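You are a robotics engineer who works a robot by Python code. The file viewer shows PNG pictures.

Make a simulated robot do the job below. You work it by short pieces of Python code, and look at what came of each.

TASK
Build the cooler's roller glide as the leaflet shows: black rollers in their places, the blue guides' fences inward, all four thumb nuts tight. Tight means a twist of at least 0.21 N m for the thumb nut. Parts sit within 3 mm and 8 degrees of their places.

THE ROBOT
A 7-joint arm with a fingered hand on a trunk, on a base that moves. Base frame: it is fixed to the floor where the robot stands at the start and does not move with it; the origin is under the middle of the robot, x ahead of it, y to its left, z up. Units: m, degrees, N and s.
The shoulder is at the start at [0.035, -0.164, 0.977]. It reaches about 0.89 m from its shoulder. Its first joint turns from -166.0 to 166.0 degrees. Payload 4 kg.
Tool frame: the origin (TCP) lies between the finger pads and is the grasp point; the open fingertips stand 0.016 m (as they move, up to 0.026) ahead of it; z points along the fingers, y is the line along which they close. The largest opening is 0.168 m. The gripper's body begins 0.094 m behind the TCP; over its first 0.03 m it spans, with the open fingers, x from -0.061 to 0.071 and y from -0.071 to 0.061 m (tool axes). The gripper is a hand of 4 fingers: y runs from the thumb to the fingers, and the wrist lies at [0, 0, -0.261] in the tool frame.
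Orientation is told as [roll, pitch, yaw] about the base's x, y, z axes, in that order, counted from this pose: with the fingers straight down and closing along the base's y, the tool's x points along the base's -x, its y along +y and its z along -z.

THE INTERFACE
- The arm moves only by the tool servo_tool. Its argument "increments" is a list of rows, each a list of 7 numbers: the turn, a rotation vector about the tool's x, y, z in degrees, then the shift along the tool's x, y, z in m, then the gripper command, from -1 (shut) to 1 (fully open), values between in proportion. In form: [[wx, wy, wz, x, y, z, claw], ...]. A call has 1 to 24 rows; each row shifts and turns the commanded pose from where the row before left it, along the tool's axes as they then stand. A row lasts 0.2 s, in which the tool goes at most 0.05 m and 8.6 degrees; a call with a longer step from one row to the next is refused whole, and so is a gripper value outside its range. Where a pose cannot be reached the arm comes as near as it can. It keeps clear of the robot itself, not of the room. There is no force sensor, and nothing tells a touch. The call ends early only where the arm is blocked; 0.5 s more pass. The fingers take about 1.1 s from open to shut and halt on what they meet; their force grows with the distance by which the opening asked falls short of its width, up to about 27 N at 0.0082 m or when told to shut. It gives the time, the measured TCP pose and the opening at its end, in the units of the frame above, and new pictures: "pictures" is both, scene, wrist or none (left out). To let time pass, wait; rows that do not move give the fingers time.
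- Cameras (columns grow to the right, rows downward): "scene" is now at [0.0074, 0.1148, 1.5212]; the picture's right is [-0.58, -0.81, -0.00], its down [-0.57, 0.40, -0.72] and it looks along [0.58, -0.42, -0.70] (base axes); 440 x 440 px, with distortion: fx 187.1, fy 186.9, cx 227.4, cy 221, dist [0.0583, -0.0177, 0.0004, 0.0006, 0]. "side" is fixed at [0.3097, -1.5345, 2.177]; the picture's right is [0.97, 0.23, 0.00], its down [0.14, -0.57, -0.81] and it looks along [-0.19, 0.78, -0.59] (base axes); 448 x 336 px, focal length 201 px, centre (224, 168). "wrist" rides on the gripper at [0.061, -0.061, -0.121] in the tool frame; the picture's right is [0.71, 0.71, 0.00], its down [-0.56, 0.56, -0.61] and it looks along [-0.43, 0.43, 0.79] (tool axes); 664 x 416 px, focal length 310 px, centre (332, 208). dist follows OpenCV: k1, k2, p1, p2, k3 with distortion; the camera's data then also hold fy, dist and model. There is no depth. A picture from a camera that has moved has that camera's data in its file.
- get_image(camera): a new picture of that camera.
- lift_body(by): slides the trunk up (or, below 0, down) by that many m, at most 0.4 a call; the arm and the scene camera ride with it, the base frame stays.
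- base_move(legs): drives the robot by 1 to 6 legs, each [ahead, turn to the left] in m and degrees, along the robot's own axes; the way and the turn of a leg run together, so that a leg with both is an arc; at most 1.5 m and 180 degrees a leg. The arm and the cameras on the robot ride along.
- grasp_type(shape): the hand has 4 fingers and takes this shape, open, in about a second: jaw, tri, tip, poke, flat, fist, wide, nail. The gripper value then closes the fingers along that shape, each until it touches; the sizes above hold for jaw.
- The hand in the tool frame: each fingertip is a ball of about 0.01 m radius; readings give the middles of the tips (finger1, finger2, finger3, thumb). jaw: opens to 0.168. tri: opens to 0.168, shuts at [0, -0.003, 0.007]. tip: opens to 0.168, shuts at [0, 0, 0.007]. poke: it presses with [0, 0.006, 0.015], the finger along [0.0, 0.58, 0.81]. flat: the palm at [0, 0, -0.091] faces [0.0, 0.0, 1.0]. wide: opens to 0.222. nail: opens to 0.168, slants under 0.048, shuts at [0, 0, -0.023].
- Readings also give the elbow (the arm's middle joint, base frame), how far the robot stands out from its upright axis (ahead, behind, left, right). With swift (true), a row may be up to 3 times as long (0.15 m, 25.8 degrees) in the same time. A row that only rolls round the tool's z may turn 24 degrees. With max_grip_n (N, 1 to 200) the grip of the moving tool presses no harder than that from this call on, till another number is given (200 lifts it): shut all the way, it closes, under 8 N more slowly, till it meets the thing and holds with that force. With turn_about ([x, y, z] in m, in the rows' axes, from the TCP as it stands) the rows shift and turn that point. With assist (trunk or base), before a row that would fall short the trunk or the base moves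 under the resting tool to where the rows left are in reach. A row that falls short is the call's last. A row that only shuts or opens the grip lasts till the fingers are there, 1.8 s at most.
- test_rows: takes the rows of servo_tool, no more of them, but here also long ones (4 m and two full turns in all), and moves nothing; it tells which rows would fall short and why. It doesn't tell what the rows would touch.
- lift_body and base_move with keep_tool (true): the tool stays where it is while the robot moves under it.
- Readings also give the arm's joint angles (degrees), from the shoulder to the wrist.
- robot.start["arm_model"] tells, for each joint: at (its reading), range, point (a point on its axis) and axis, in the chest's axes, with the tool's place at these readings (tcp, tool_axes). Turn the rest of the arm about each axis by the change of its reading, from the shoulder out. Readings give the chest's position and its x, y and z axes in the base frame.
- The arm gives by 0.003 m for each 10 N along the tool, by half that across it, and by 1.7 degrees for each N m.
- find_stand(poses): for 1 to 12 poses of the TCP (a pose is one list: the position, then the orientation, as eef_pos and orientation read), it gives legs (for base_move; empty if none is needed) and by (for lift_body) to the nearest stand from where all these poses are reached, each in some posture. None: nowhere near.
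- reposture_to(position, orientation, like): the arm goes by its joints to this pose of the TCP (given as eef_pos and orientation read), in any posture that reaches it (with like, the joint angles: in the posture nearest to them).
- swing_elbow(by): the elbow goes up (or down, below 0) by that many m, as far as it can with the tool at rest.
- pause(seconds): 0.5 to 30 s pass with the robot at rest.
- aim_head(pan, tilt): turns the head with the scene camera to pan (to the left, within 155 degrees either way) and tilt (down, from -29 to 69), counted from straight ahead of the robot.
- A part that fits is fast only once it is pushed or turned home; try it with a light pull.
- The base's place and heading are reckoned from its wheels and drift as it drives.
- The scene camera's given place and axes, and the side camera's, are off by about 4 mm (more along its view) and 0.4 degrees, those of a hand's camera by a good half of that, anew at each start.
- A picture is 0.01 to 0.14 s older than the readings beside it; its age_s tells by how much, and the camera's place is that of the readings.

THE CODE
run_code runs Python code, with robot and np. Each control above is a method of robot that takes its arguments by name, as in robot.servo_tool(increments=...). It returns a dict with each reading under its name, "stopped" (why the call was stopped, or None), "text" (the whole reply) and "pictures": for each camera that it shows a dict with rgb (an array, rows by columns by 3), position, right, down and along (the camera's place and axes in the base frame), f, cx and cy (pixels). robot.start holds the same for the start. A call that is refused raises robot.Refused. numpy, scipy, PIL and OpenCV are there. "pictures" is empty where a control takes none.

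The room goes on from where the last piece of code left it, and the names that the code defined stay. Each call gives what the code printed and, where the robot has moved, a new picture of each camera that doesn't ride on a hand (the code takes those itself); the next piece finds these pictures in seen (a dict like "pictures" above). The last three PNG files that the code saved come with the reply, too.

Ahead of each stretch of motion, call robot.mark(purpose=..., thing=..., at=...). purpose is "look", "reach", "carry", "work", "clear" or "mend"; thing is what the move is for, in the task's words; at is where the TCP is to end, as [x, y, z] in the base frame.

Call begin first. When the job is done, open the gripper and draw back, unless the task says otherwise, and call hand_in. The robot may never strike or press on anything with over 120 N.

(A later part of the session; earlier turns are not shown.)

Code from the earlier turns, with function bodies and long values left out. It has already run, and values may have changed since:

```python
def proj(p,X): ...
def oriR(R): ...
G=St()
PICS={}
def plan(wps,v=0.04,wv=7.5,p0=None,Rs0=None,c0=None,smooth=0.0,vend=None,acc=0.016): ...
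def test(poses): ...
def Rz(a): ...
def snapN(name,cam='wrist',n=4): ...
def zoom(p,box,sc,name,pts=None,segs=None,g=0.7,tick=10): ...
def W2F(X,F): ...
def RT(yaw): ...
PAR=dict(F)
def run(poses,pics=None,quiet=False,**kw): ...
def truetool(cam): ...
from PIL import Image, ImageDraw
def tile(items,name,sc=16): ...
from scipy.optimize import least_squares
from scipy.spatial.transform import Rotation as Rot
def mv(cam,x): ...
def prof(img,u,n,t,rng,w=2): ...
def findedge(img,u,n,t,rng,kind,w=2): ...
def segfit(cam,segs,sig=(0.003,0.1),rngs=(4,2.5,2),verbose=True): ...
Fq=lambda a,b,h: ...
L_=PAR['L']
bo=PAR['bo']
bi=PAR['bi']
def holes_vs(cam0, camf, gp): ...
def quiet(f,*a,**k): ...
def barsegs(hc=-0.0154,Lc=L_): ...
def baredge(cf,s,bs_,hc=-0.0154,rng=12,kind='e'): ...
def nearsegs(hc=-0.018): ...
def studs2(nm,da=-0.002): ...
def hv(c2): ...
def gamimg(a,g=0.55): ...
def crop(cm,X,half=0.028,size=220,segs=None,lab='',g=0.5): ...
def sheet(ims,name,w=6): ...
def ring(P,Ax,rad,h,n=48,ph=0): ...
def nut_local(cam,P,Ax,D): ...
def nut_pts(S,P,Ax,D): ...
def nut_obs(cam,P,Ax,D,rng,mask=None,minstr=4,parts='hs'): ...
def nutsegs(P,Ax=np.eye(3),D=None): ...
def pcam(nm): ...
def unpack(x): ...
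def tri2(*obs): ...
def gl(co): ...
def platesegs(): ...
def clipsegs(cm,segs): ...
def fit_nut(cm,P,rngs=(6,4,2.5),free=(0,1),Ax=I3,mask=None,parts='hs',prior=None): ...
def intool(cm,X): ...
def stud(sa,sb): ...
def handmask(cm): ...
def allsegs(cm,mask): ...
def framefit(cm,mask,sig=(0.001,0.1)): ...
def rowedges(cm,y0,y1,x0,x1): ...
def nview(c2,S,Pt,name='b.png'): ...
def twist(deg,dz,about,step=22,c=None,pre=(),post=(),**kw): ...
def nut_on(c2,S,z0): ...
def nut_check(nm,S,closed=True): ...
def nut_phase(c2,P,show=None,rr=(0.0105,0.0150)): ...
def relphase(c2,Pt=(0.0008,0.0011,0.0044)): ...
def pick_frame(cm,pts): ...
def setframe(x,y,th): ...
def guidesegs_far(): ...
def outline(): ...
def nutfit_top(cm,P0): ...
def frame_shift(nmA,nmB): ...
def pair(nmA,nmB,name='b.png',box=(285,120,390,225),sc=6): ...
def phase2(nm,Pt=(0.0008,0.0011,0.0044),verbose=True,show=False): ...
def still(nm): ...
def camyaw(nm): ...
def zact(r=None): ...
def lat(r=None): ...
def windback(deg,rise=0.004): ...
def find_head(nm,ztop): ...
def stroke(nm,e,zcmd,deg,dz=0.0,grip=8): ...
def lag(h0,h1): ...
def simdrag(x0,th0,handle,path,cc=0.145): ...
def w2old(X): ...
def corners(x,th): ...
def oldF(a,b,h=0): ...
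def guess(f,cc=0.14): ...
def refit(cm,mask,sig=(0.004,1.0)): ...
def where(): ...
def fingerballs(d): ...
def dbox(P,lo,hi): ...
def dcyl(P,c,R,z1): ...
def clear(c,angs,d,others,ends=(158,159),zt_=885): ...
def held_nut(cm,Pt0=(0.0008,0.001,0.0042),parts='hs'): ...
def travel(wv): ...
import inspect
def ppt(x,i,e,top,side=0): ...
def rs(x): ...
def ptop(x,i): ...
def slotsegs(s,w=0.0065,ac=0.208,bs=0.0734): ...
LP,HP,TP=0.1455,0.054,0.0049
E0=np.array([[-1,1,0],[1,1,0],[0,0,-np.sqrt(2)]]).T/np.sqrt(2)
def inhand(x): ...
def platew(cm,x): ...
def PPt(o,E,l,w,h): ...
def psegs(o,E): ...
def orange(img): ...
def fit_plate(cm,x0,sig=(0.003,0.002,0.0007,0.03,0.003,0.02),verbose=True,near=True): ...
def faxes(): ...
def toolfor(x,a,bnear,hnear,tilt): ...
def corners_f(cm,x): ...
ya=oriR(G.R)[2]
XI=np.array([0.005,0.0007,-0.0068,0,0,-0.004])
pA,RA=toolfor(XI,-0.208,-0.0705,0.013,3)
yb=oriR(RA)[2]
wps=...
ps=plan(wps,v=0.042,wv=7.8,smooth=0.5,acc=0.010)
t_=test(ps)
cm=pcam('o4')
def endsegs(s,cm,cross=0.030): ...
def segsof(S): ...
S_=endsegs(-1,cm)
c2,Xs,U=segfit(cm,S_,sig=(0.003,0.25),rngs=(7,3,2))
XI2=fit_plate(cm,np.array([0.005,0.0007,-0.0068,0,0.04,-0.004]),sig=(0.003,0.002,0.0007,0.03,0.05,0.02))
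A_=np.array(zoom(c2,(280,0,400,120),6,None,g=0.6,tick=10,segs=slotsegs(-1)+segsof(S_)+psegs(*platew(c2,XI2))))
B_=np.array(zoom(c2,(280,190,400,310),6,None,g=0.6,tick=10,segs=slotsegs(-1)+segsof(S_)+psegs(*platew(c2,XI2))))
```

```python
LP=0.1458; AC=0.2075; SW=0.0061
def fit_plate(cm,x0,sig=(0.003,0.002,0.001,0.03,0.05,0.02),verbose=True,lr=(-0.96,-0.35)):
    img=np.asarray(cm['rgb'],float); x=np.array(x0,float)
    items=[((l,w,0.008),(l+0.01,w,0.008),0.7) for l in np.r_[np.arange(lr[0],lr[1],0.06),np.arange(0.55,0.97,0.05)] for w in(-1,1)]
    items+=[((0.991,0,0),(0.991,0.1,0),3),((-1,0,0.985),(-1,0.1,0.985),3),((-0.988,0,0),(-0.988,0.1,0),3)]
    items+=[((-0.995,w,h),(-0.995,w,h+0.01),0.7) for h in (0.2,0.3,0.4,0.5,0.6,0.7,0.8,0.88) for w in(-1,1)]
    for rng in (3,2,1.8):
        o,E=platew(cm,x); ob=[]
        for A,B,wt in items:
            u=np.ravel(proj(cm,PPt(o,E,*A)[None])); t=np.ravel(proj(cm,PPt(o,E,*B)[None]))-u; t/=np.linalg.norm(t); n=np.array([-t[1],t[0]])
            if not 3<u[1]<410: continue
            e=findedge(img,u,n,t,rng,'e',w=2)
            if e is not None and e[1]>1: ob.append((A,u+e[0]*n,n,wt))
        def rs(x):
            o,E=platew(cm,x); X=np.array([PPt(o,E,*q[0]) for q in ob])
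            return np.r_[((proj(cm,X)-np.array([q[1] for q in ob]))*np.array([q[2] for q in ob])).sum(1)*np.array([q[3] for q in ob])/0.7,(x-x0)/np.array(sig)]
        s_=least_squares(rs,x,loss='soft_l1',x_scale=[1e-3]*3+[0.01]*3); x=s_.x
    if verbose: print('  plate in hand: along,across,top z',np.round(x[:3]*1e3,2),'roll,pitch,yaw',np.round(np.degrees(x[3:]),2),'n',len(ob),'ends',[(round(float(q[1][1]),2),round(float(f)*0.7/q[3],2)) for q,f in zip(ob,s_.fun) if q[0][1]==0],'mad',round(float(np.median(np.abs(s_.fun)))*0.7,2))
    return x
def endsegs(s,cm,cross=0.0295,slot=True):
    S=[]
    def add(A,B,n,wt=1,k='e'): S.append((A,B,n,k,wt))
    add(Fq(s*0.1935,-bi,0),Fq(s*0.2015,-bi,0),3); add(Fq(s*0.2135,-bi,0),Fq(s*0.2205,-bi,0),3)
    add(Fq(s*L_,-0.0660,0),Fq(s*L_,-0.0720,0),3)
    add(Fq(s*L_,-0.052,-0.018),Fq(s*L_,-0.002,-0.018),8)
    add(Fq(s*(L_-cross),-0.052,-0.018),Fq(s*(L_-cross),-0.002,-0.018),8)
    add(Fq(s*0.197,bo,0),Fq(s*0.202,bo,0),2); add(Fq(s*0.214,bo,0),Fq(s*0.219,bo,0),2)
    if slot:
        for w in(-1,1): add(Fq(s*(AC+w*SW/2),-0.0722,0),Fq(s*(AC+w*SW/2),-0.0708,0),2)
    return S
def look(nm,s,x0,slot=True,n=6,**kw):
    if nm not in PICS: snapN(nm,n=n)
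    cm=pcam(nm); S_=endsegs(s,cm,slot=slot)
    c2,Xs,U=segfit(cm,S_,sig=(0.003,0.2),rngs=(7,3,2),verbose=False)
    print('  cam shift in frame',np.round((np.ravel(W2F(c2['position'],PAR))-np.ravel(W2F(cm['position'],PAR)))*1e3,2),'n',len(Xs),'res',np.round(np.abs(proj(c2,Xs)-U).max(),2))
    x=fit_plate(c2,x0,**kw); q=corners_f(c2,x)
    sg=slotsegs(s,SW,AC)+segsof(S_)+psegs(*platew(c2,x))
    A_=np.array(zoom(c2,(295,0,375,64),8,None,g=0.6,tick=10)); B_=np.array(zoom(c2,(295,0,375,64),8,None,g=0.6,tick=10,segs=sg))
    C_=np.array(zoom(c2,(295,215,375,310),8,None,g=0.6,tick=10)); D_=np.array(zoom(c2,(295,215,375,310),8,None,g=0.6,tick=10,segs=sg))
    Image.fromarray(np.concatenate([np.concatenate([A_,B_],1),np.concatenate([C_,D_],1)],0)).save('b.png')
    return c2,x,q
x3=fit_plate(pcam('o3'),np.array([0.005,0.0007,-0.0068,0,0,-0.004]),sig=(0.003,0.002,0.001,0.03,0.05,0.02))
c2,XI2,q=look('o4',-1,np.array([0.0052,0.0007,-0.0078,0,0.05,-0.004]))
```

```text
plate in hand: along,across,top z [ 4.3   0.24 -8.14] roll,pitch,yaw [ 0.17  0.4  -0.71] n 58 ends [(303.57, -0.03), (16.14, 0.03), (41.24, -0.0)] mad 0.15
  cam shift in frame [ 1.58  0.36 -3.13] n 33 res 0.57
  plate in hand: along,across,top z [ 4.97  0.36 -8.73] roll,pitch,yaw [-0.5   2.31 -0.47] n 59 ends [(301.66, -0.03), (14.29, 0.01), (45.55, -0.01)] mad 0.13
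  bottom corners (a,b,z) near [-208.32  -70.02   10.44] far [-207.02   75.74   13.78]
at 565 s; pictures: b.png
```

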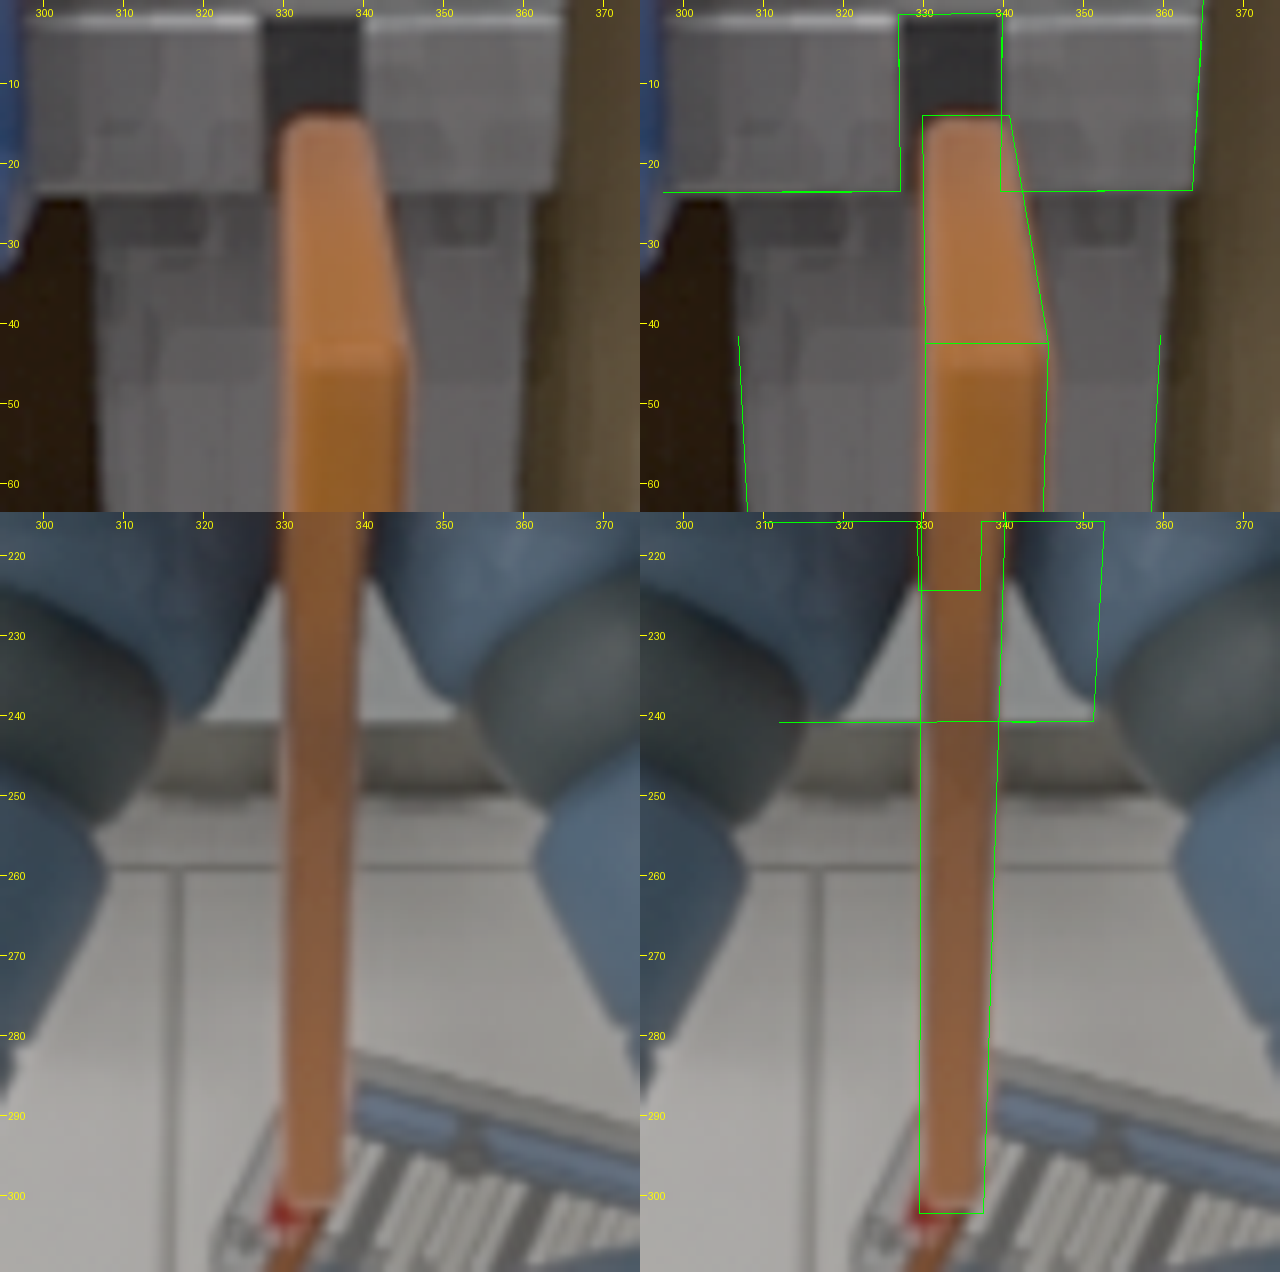

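```python
def fitend(cm,s,slot=True):
    img=np.asarray(cm['rgb'],float); x=np.zeros(8)   # camera shift and turn, crossbar's and slot's extra width
    def segs(x):
        S=endsegs(s,cm,cross=0.030+x[6],slot=False)
        if slot: S+=[(Fq(s*(AC+w*(SW+x[7])/2),-0.0722,0),Fq(s*(AC+w*(SW+x[7])/2),-0.0708,0),2,'e',1) for w in(-1,1)]
        return [(A+(B-A)*f,B-A) for A,B,n,k,wt in S for f in np.linspace(0,1,n)]
    for rng in (7,3,2):
        c2=mv(cm,x[:6]); ob=[]
        for j,(X,D) in enumerate(segs(x)):
            u=np.ravel(proj(c2,X[None])); t=np.ravel(proj(c2,(X+0.01*D)[None]))-u; t/=np.linalg.norm(t); nn=np.array([-t[1],t[0]])
            if not 2<u[1]<412: continue
            e=findedge(img,u,nn,t,rng,'e',w=2)
            if e is not None and e[1]>1: ob.append((j,u+e[0]*nn,nn))
        J=[o[0] for o in ob];U=np.array([o[1] for o in ob]);N=np.array([o[2] for o in ob])
        def rs(x):
            P=np.array([q[0] for q in segs(x)])[J]; return np.r_[((proj(mv(cm,x[:6]),P)-U)*N).sum(1)/0.4,x[:3]/[0.003,0.003,0.0015],x[3:6]/np.radians([0.1,0.1,0.5]),x[6:]/0.0006]
        s_=least_squares(rs,x,loss='soft_l1',x_scale=1e-3); x=s_.x
    c2=mv(cm,x[:6]); print('  cam shift in frame',np.round((np.ravel(W2F(c2['position'],PAR))-np.ravel(W2F(cm['position'],PAR)))*1e3,2),'deg',np.round(np.degrees(x[3:6]),2),'widths',np.round(x[6:]*1e3,2),'n',len(J),'max res',round(float(np.abs(s_.fun[:len(J)]).max())*0.4,2))
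    return c2
def look(nm,s,x0,slot=True,n=6,**kw):
    if nm not in PICS: snapN(nm,n=n)
    cm=pcam(nm); c2=fitend(cm,s,slot); x=fit_plate(c2,x0,**kw); q=corners_f(c2,x)
    sg=slotsegs(s,SW,AC)+segsof(endsegs(s,cm,0.03))+psegs(*platew(c2,x))
    A_=np.array(zoom(c2,(295,0,375,64),8,None,g=0.6,tick=10)); B_=np.array(zoom(c2,(295,0,375,64),8,None,g=0.6,tick=10,segs=sg))
    C_=np.array(zoom(c2,(295,215,375,310),8,None,g=0.6,tick=10)); D_=np.array(zoom(c2,(295,215,375,310),8,None,g=0.6,tick=10,segs=sg))
    Image.fromarray(np.concatenate([np.concatenate([A_,B_],1),np.concatenate([C_,D_],1)],0)).save('b.png')
    return c2,x,q
def aim(c2,x,a,b,h,tilt):
    pt,Rt=toolfor(x,a,b,h,tilt); tp,tR=truetool(c2); dR=Rt@tR.T
    print('  shift',np.round((pt-tp)*1e3,2),'turn',np.round(np.degrees(Rot.from_matrix(dR).as_rotvec()),2)); return G.p+pt-tp,dR@G.R
c2,XI2,q=look('o4',-1,XI2)
p1,R1=aim(c2,XI2,-AC,-0.0703,0.003,2.5)
assert np.linalg.norm(p1-G.p)<0.014
ps=plan([(p1,R1,-1)],v=0.004,wv=1.0,acc=0.004); print(len(ps))
run(ps,max_grip_n=20); print(G.last['fingertips'])
c2,XI3,q=look('o5',-1,XI2)
```

```text
cam shift in frame [ 1.11  2.11 -0.1 ] deg [-0.03 -0.02 -0.09] widths [0.18 0.15] n 33 max res 0.34
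  plate in hand: along,across,top z [ 4.96  0.36 -8.77] roll,pitch,yaw [-0.51  2.31 -0.47] n 59 ends [(301.67, -0.0), (14.28, -0.01), (45.55, 0.0)] mad 0.11
  bottom corners (a,b,z) near [-208.19  -70.37   13.18] far [-206.56   75.41   14.63]
  shift [-1.54  0.05 -7.92] turn [-0.   -2.    0.66]
3
t 566.0 pos [0.7345, 0.1165, 0.9364] open 0.0106 err mm [ 0.3  0.  -4.6] fk [ 0.   0.8 -4.3] deg [0.08 0.01 0.25] J [-11.9, -62.5, 43.4, 58.2, 13.8, 74.6, -4.3] ch [0.1192, -0.081, 1.0528]  
[[0.0119, 0.0003, 0.0046], [0.0003, 0.0117, 0.0063], [-0.013, 0.0006, 0.0064], [0.0004, -0.0127, 0.0049]]
  cam shift in frame [ 1.43  2.25 -0.4 ] deg [-0.03 -0.03 -0.07] widths [0.13 0.13] n 33 max res 0.59
  plate in hand: along,across,top z [ 5.15  0.44 -7.78] roll,pitch,yaw [-0.41  2.43 -0.43] n 59 ends [(300.25, 0.03), (14.31, -0.03), (45.68, 0.01)] mad 0.19
  bottom corners (a,b,z) near [-205.47  -70.42    2.22] far [-206.96   75.23    8.64]
at 566 s; pictures: scene, side, b.png
```

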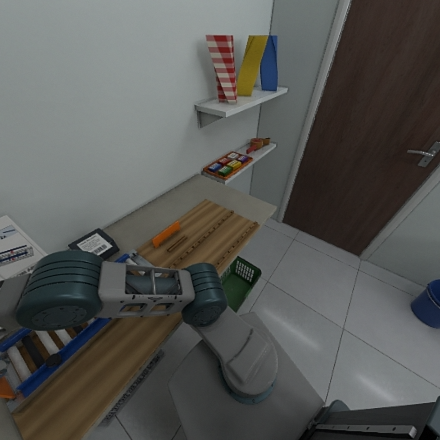

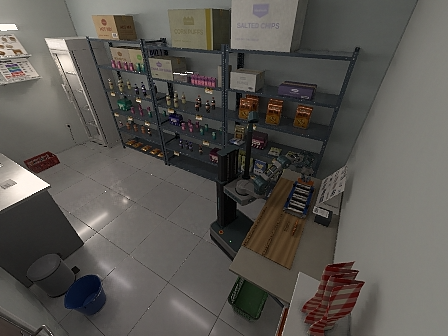

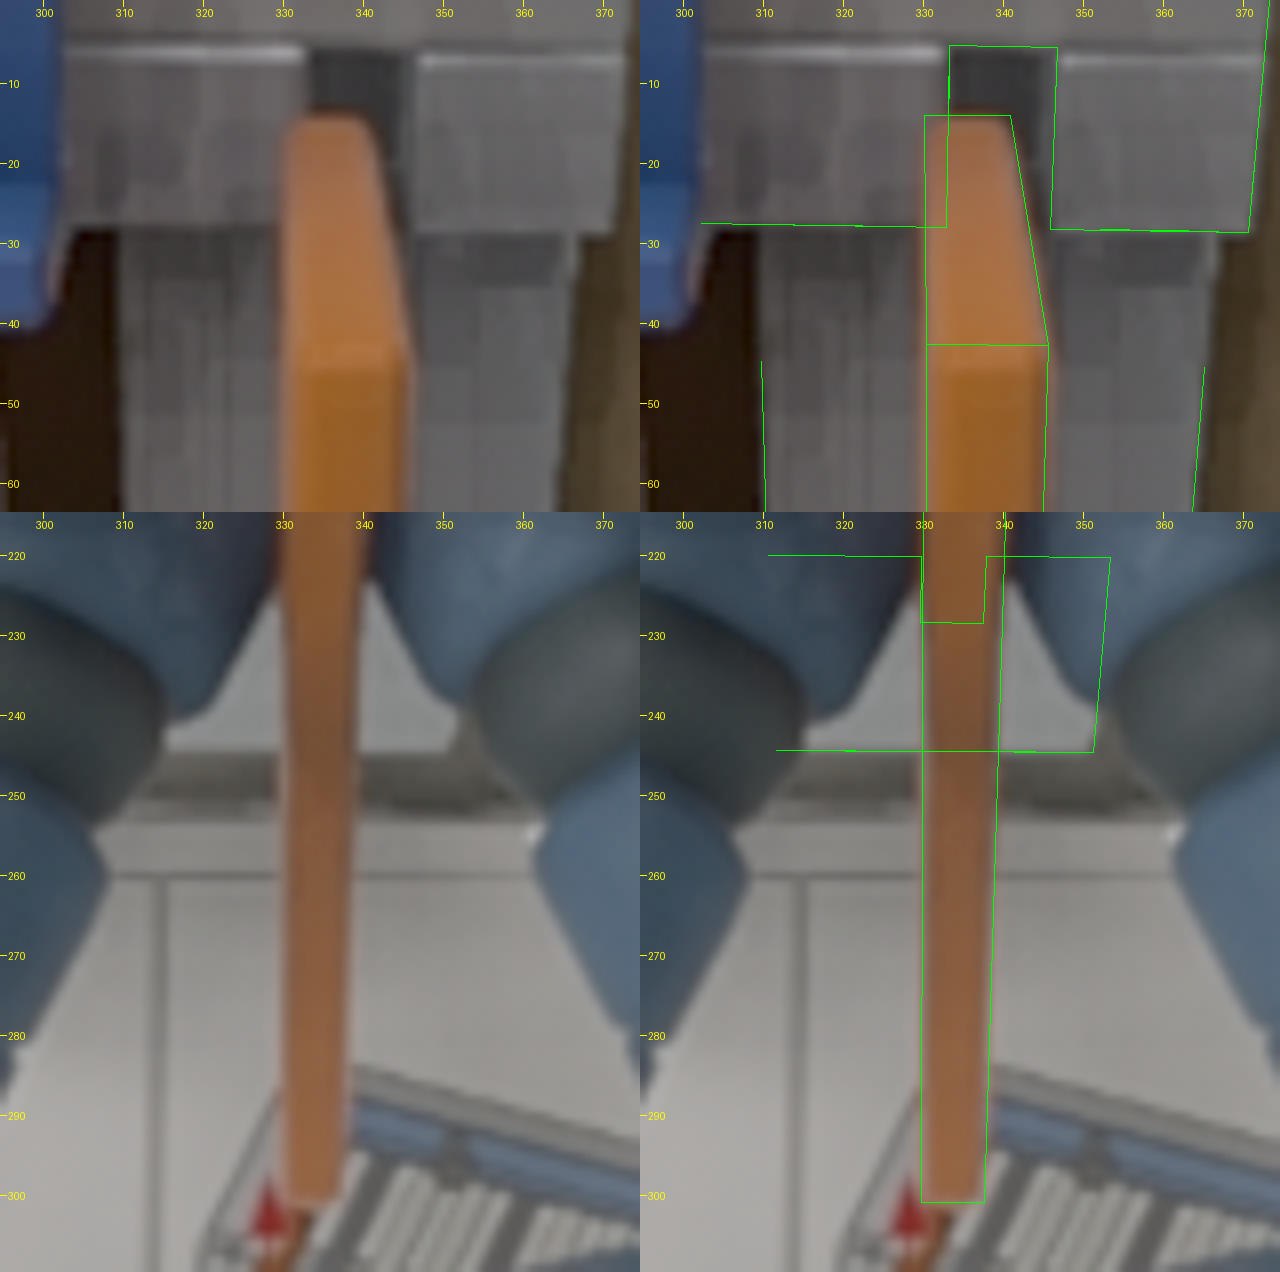

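```python
def nudge(da,db,dz,dyaw=0,dtilt=0,about=None):
    """commanded pose moved along the frame's axes; turns about the point `about`"""
    Fa=faxes(); dR=Rz(dyaw)@Rot.from_rotvec(-np.radians(dtilt)*Fa[:,1]).as_matrix(); C_=G.p if about is None else about
    return C_+dR@(G.p-C_)-Fa[:,1]*da+Fa[:,0]*db+np.array([0,0,dz]),dR@G.R
p1,R1=nudge(-0.0011,0,-0.0005,-0.40)
run([(p1,R1,-1)],max_grip_n=20)
c2,XI4,q=look('o6',-1,XI3)
```

```text
t 566.7 pos [0.7337, 0.1167, 0.9365] open 0.0106 err mm [-0.8 -0.8 -4. ] fk [-0.2  0.8 -3.6] deg [ 0.12 -0.01  0.05] J [-12.1, -62.4, 43.5, 58.0, 14.0, 74.7, -3.8] ch [0.1192, -0.0811, 1.0528]  
  cam shift in frame [ 1.47  2.23 -0.36] deg [-0.05 -0.02  0.02] widths [0.1  0.22] n 33 max res 0.53
  plate in hand: along,across,top z [ 5.    0.39 -8.84] roll,pitch,yaw [-0.4   2.34 -0.44] n 58 ends [(301.77, -0.04), (14.3, 0.03), (45.76, -0.01)] mad 0.21
  bottom corners (a,b,z) near [-206.87  -71.03    3.23] far [-207.14   74.61    9.96]
at 567 s; pictures: scene, side, b.png
```

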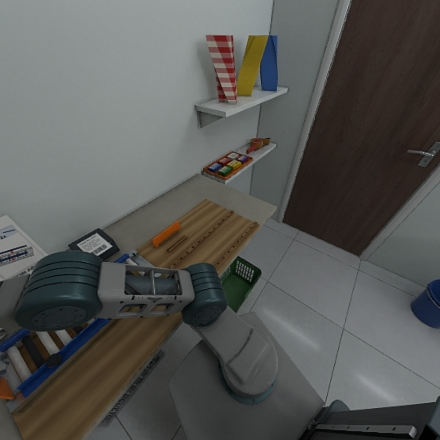

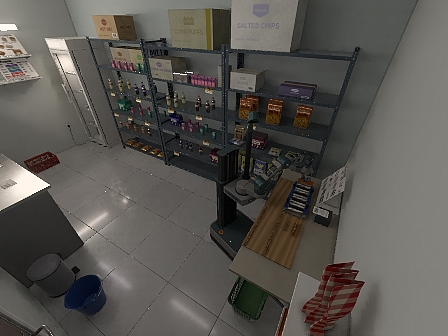

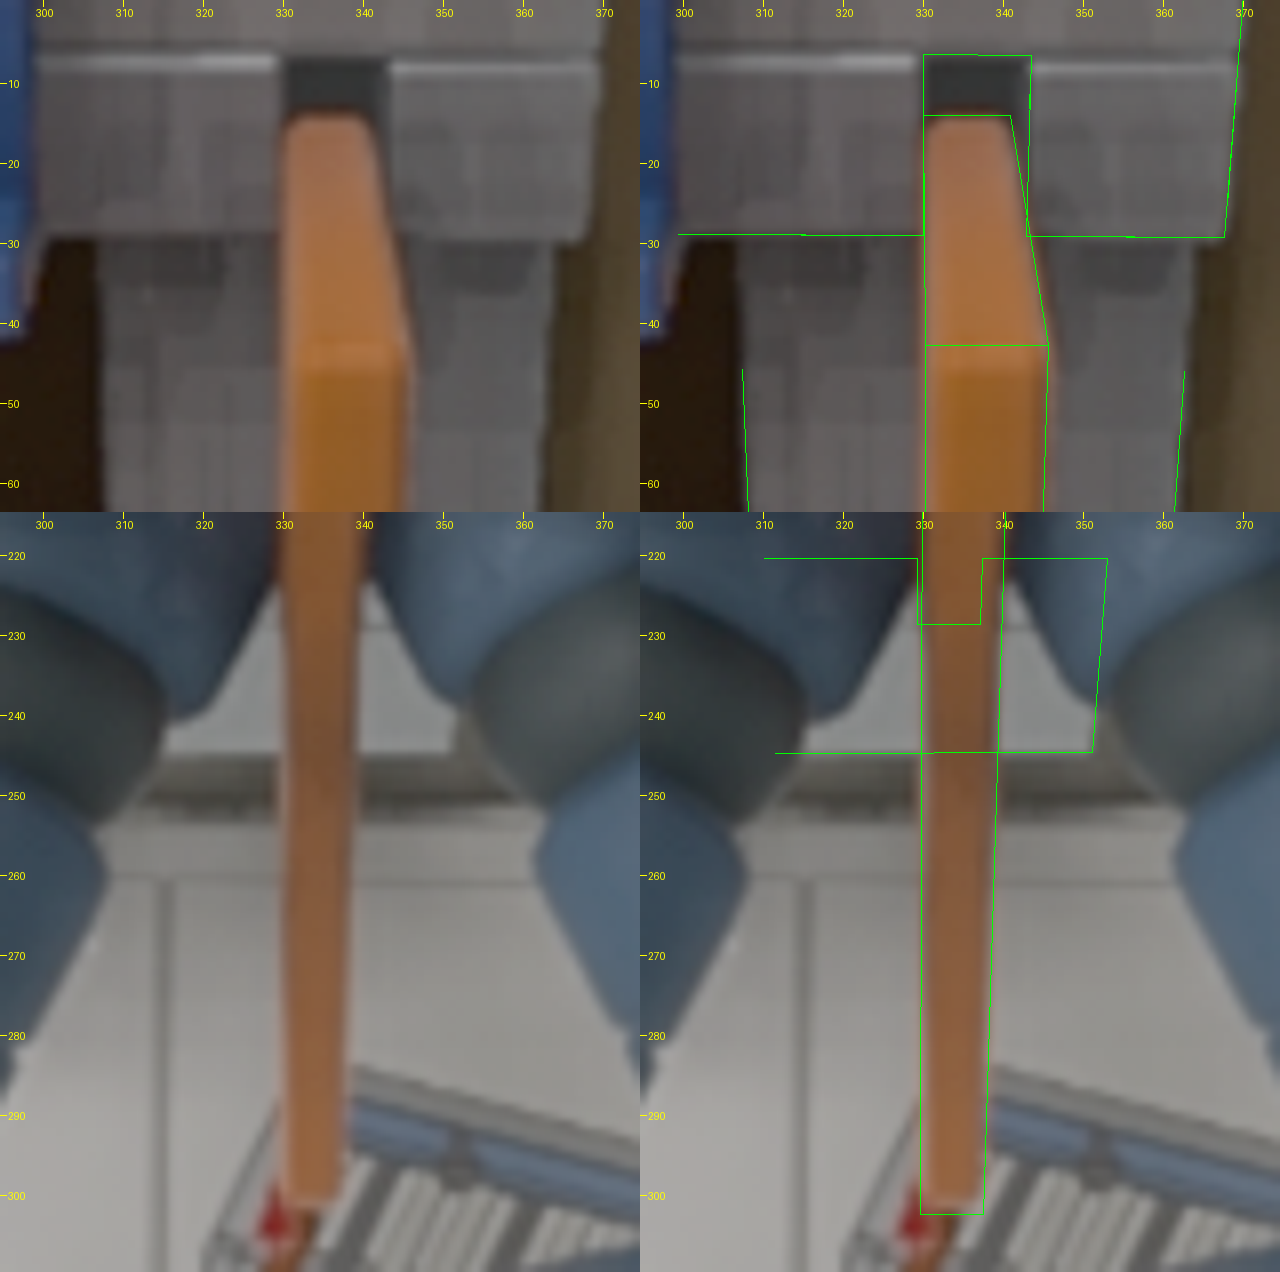

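```python
pa_,Ra_=nudge(-0.00055,0,-0.0012,-0.05)
run([(pa_,Ra_,-1),(pa_-[0,0,0.0018],Ra_,-1),(pa_-[0,0,0.0036],Ra_,-1),(pa_-[0,0,0.0054],Ra_,-1)],max_grip_n=20); print(G.last['fingertips'])
c2,XI5,q=look('o7',-1,XI4)
```

```text
t 568.1 pos [0.7368, 0.1184, 0.9302] open 0.0106 err mm [ 2.2  0.3 -3.7] fk [ 1.2  1.  -3. ] deg [ 0.12 -0.03  0.12] J [-12.0, -62.4, 44.2, 58.0, 13.4, 74.0, -3.3] ch [0.1192, -0.0811, 1.0528]  
[[0.0119, 0.0003, 0.0046], [-0.0006, 0.0106, 0.006], [-0.013, 0.0006, 0.0064], [0.0004, -0.0127, 0.0049]]
  cam shift in frame [ 1.78  1.99 -0.61] deg [-0.02 -0.02 -0.04] widths [0.09 0.17] n 33 max res 0.51
  plate in hand: along,across,top z [ 4.96  0.44 -8.11] roll,pitch,yaw [-0.62  1.95 -0.31] n 58 ends [(301.38, 0.02), (14.8, -0.01), (44.77, 0.0)] mad 0.17
  bottom corners (a,b,z) near [-207.77  -69.37   -4.32] far [-208.15   76.23    3.45]
at 568 s; pictures: scene, side, b.png
```

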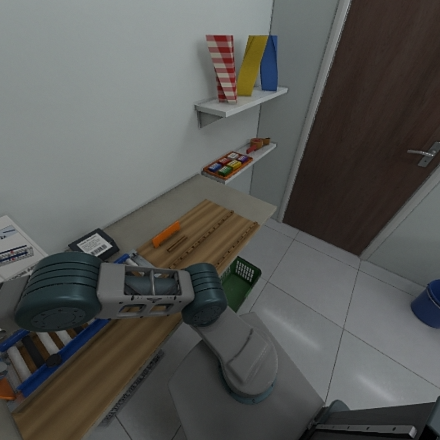

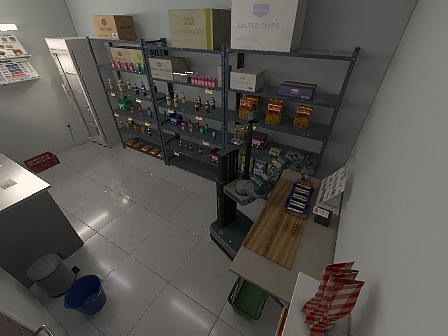

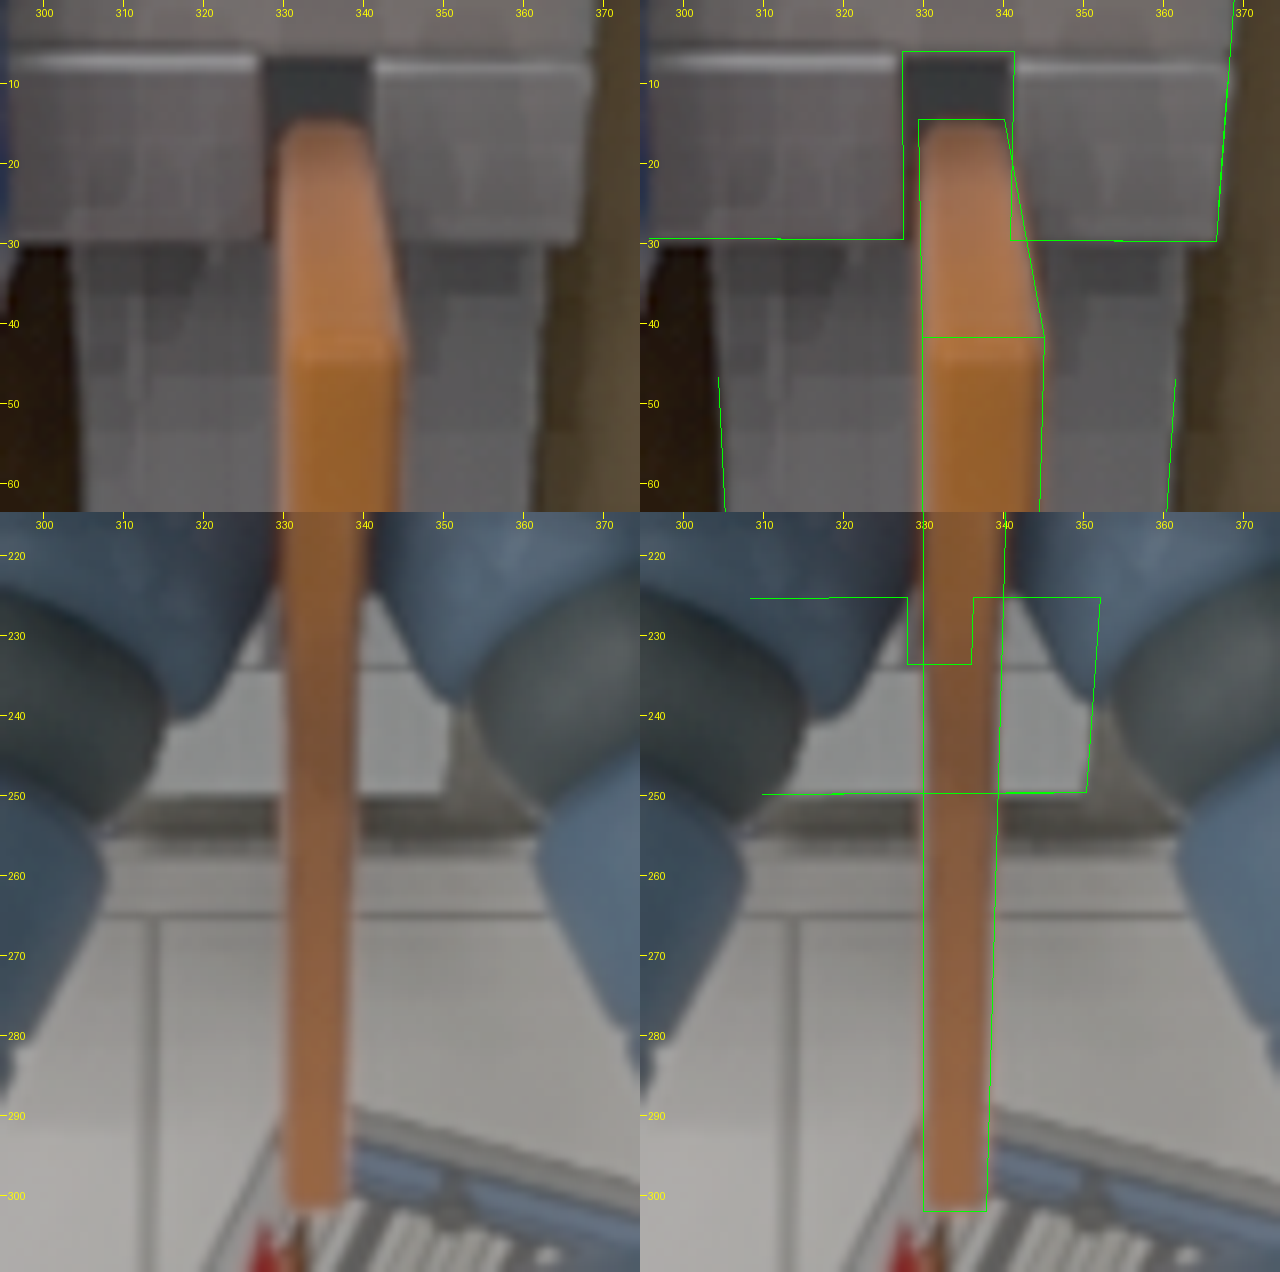

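```python
def nearc(c2,x):
    o,E=platew(c2,x); tp,tR=truetool(c2); return G.p+PPt(o,E,-1,0,1)-tp
pa_,Ra_=nudge(0.0002,-0.0039,0,-0.12,-0.5,about=nearc(c2,XI5))
run(plan([(pa_,Ra_,-1)],v=0.002,wv=0.5,acc=0.002),max_grip_n=20); print(G.last['fingertips'])
c2,XI6,q=look('o8',-1,XI5,slot=False)
```

```text
t 569.2 pos [0.7319, 0.1178, 0.9305] open 0.0106 err mm [ 0.7 -0.9 -2.8] fk [ 0.   0.6 -2.9] deg [-0.24  0.   -0.18] J [-11.9, -62.8, 44.0, 58.4, 13.3, 74.4, -2.5] ch [0.1192, -0.0812, 1.0528]  
[[0.0119, 0.0003, 0.0046], [-0.0006, 0.0106, 0.006], [-0.013, 0.0006, 0.0064], [0.0004, -0.0127, 0.0049]]
  cam shift in frame [ 2.04  2.61 -0.17] deg [-0.   -0.    0.03] widths [0.15 0.  ] n 29 max res 0.32
  plate in hand: along,across,top z [ 5.22  0.45 -7.3 ] roll,pitch,yaw [-0.27  1.28 -0.4 ] n 58 ends [(301.71, 0.02), (16.56, -0.01), (44.58, 0.01)] mad 0.17
  bottom corners (a,b,z) near [-207.06  -72.22   -5.58] far [-206.37   73.35    2.74]
at 569 s; pictures: scene, side, b.png
```

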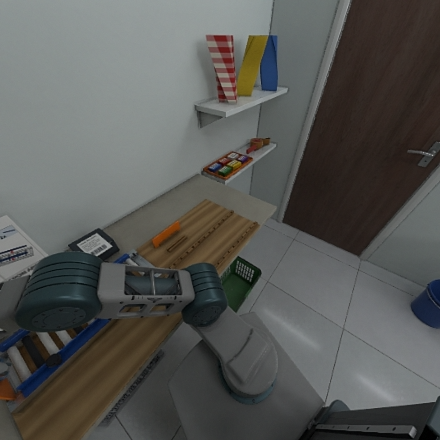

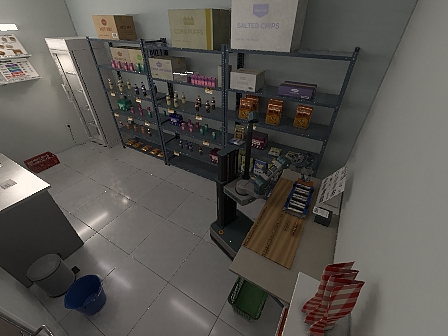

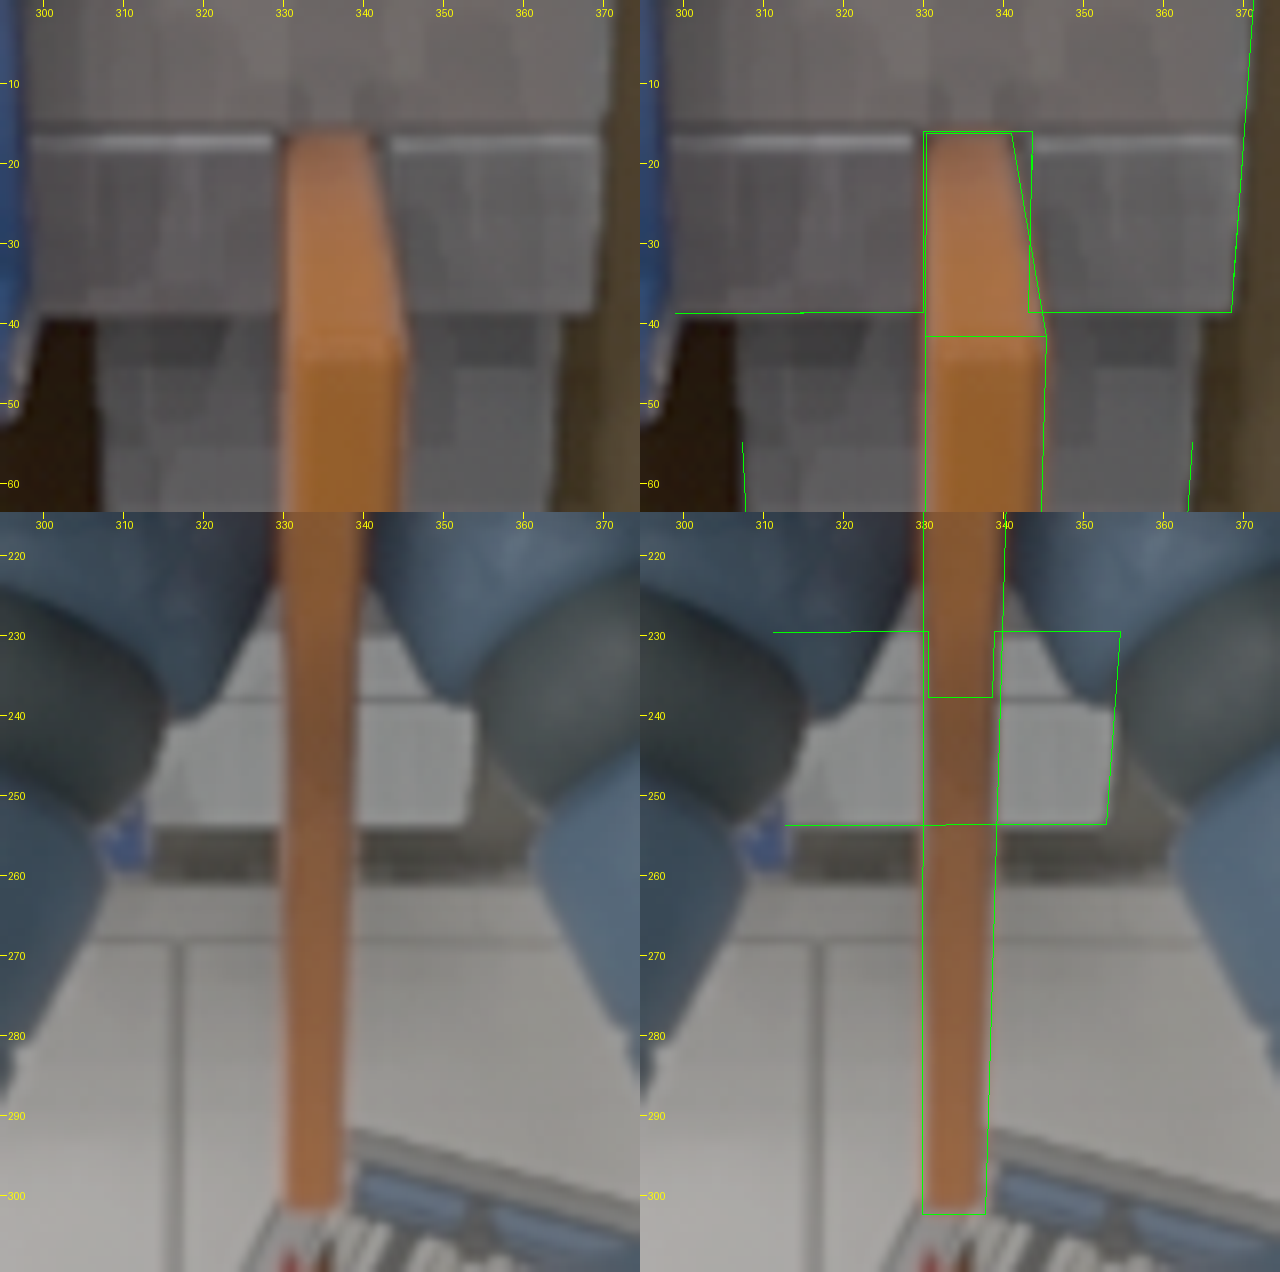

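```python
XI6=XI5.copy(); XI6[1]=0.00045; XI6[3]=np.radians(-0.35); XI6[5]=np.radians(-0.4); corners_f(c2,XI6)
pa_,Ra_=nudge(-0.0003,0,0,0.12,-0.3,about=nearc(c2,XI6))
run([(pa_,Ra_,-1)],max_grip_n=20); print(G.last['fingertips'])
src=inspect.getsource(fit_plate).replace("def fit_plate(cm,x0,","def fit_plate(cm,x0,bottom=True,").replace("    for rng in (3,2,1.8):","    if not bottom: items=[it for it in items if it[0][2]<0.65]\n    for rng in (3,2,1.8):")
exec(src)
SGL=(0.003,0.002,0.0005,0.03,0.02,0.02)
c2,XI7,q=look('o9',-1,XI6,slot=False,bottom=False,sig=SGL)
```

```text
bottom corners (a,b,z) near [-206.98  -73.22   -3.97] far [-206.29   72.43    2.64]
t 570.0 pos [0.7316, 0.1178, 0.9296] open 0.0106 err mm [ 0.1 -1.2 -3.3] fk [ 0.8  0.7 -3.1] deg [ 0.16 -0.2   0.16] J [-11.4, -62.8, 44.2, 58.1, 11.4, 74.3, -1.6] ch [0.1193, -0.081, 1.0528]  
[[0.0119, 0.0003, 0.0046], [-0.0006, 0.0106, 0.006], [-0.013, 0.0006, 0.0064], [0.0004, -0.0127, 0.0049]]
  cam shift in frame [ 1.62  2.29 -0.16] deg [-0.01 -0.    0.06] widths [0.1 0. ] n 29 max res 0.52
  plate in hand: along,across,top z [ 4.97  0.45 -8.18] roll,pitch,yaw [-0.34  1.44 -0.22] n 52 ends [(302.44, -0.02), (44.41, -0.0)] mad 0.22
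  bottom corners (a,b,z) near [-207.39  -72.78   -4.67] far [-208.36   72.84    2.55]
at 570 s; pictures: scene, side, b.png
```

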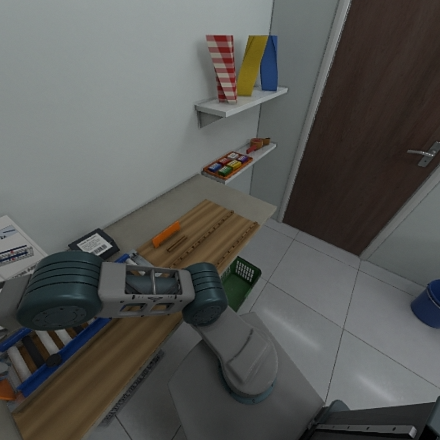

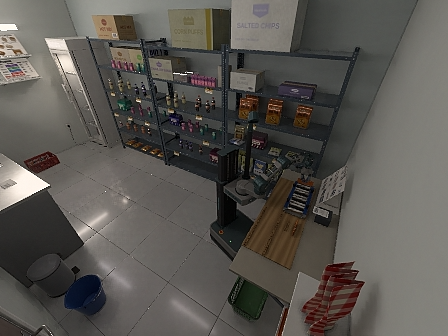

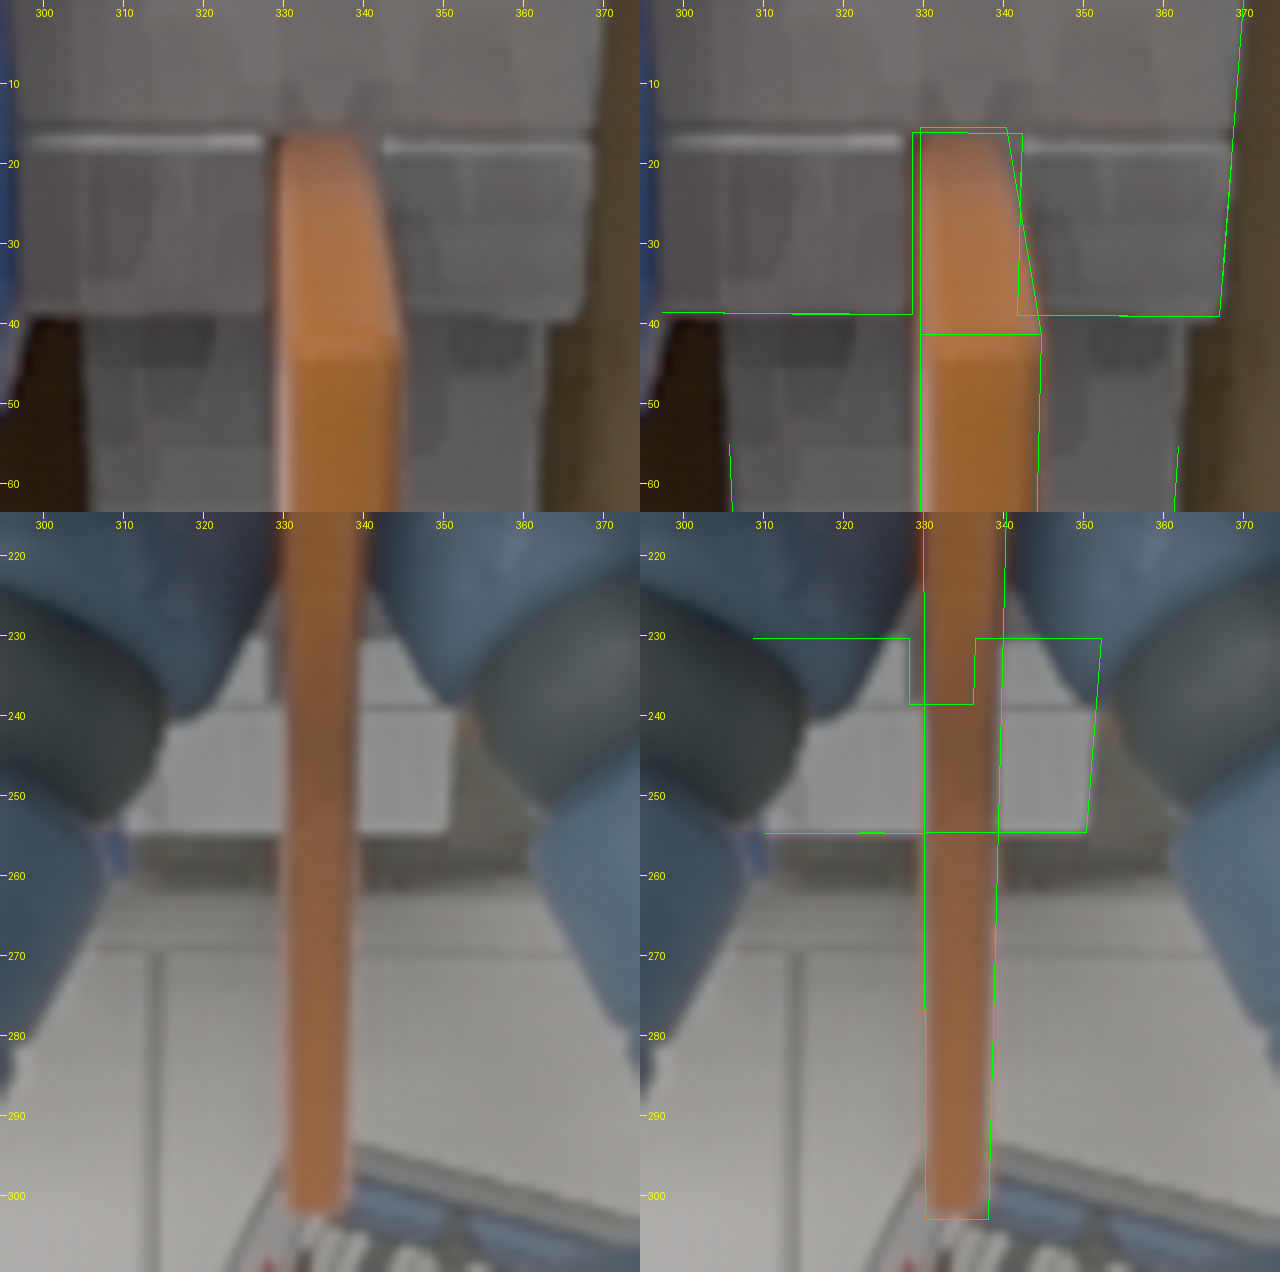

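```python
C_=nearc(c2,XI7); ps=[]
for f in (0.25,0.5,0.75,1.0):
    pa_,Ra_=nudge(0.0001*min(1,2*f),0,-0.0005*f,-0.08*min(1,3*f),-2.6*f,about=C_); ps.append((pa_,Ra_,-1))
run(ps,max_grip_n=20); print(G.last['fingertips'])
c2,XI8,q=look('o10',-1,XI7,slot=False,bottom=False,sig=(0.003,0.002,0.0005,0.03,0.05,0.02))
```

```text
t 571.3 pos [0.7351, 0.1169, 0.9266] open 0.0107 err mm [ 1.5 -1.4 -2.8] fk [ 0.7  0.2 -3. ] deg [-0.05 -0.15  0.02] J [-12.1, -59.7, 46.3, 55.0, 4.6, 77.2, 2.8] ch [0.1191, -0.0812, 1.0528]  
[[0.0119, 0.0003, 0.0046], [-0.0006, 0.0106, 0.006], [-0.013, 0.0006, 0.0064], [0.0004, -0.0127, 0.0049]]
  cam shift in frame [ 2.15  2.28 -0.77] deg [-0.01  0.01  0.08] widths [0.19 0.  ] n 28 max res 1.08
  plate in hand: along,across,top z [ 4.91  0.36 -8.11] roll,pitch,yaw [-0.47  2.01 -0.29] n 52 ends [(301.25, -0.01), (44.68, -0.0)] mad 0.14
  bottom corners (a,b,z) near [-206.6   -73.21   -4.87] far [-207.05   72.59   -5.73]
at 571 s; pictures: scene, side, b.png
```

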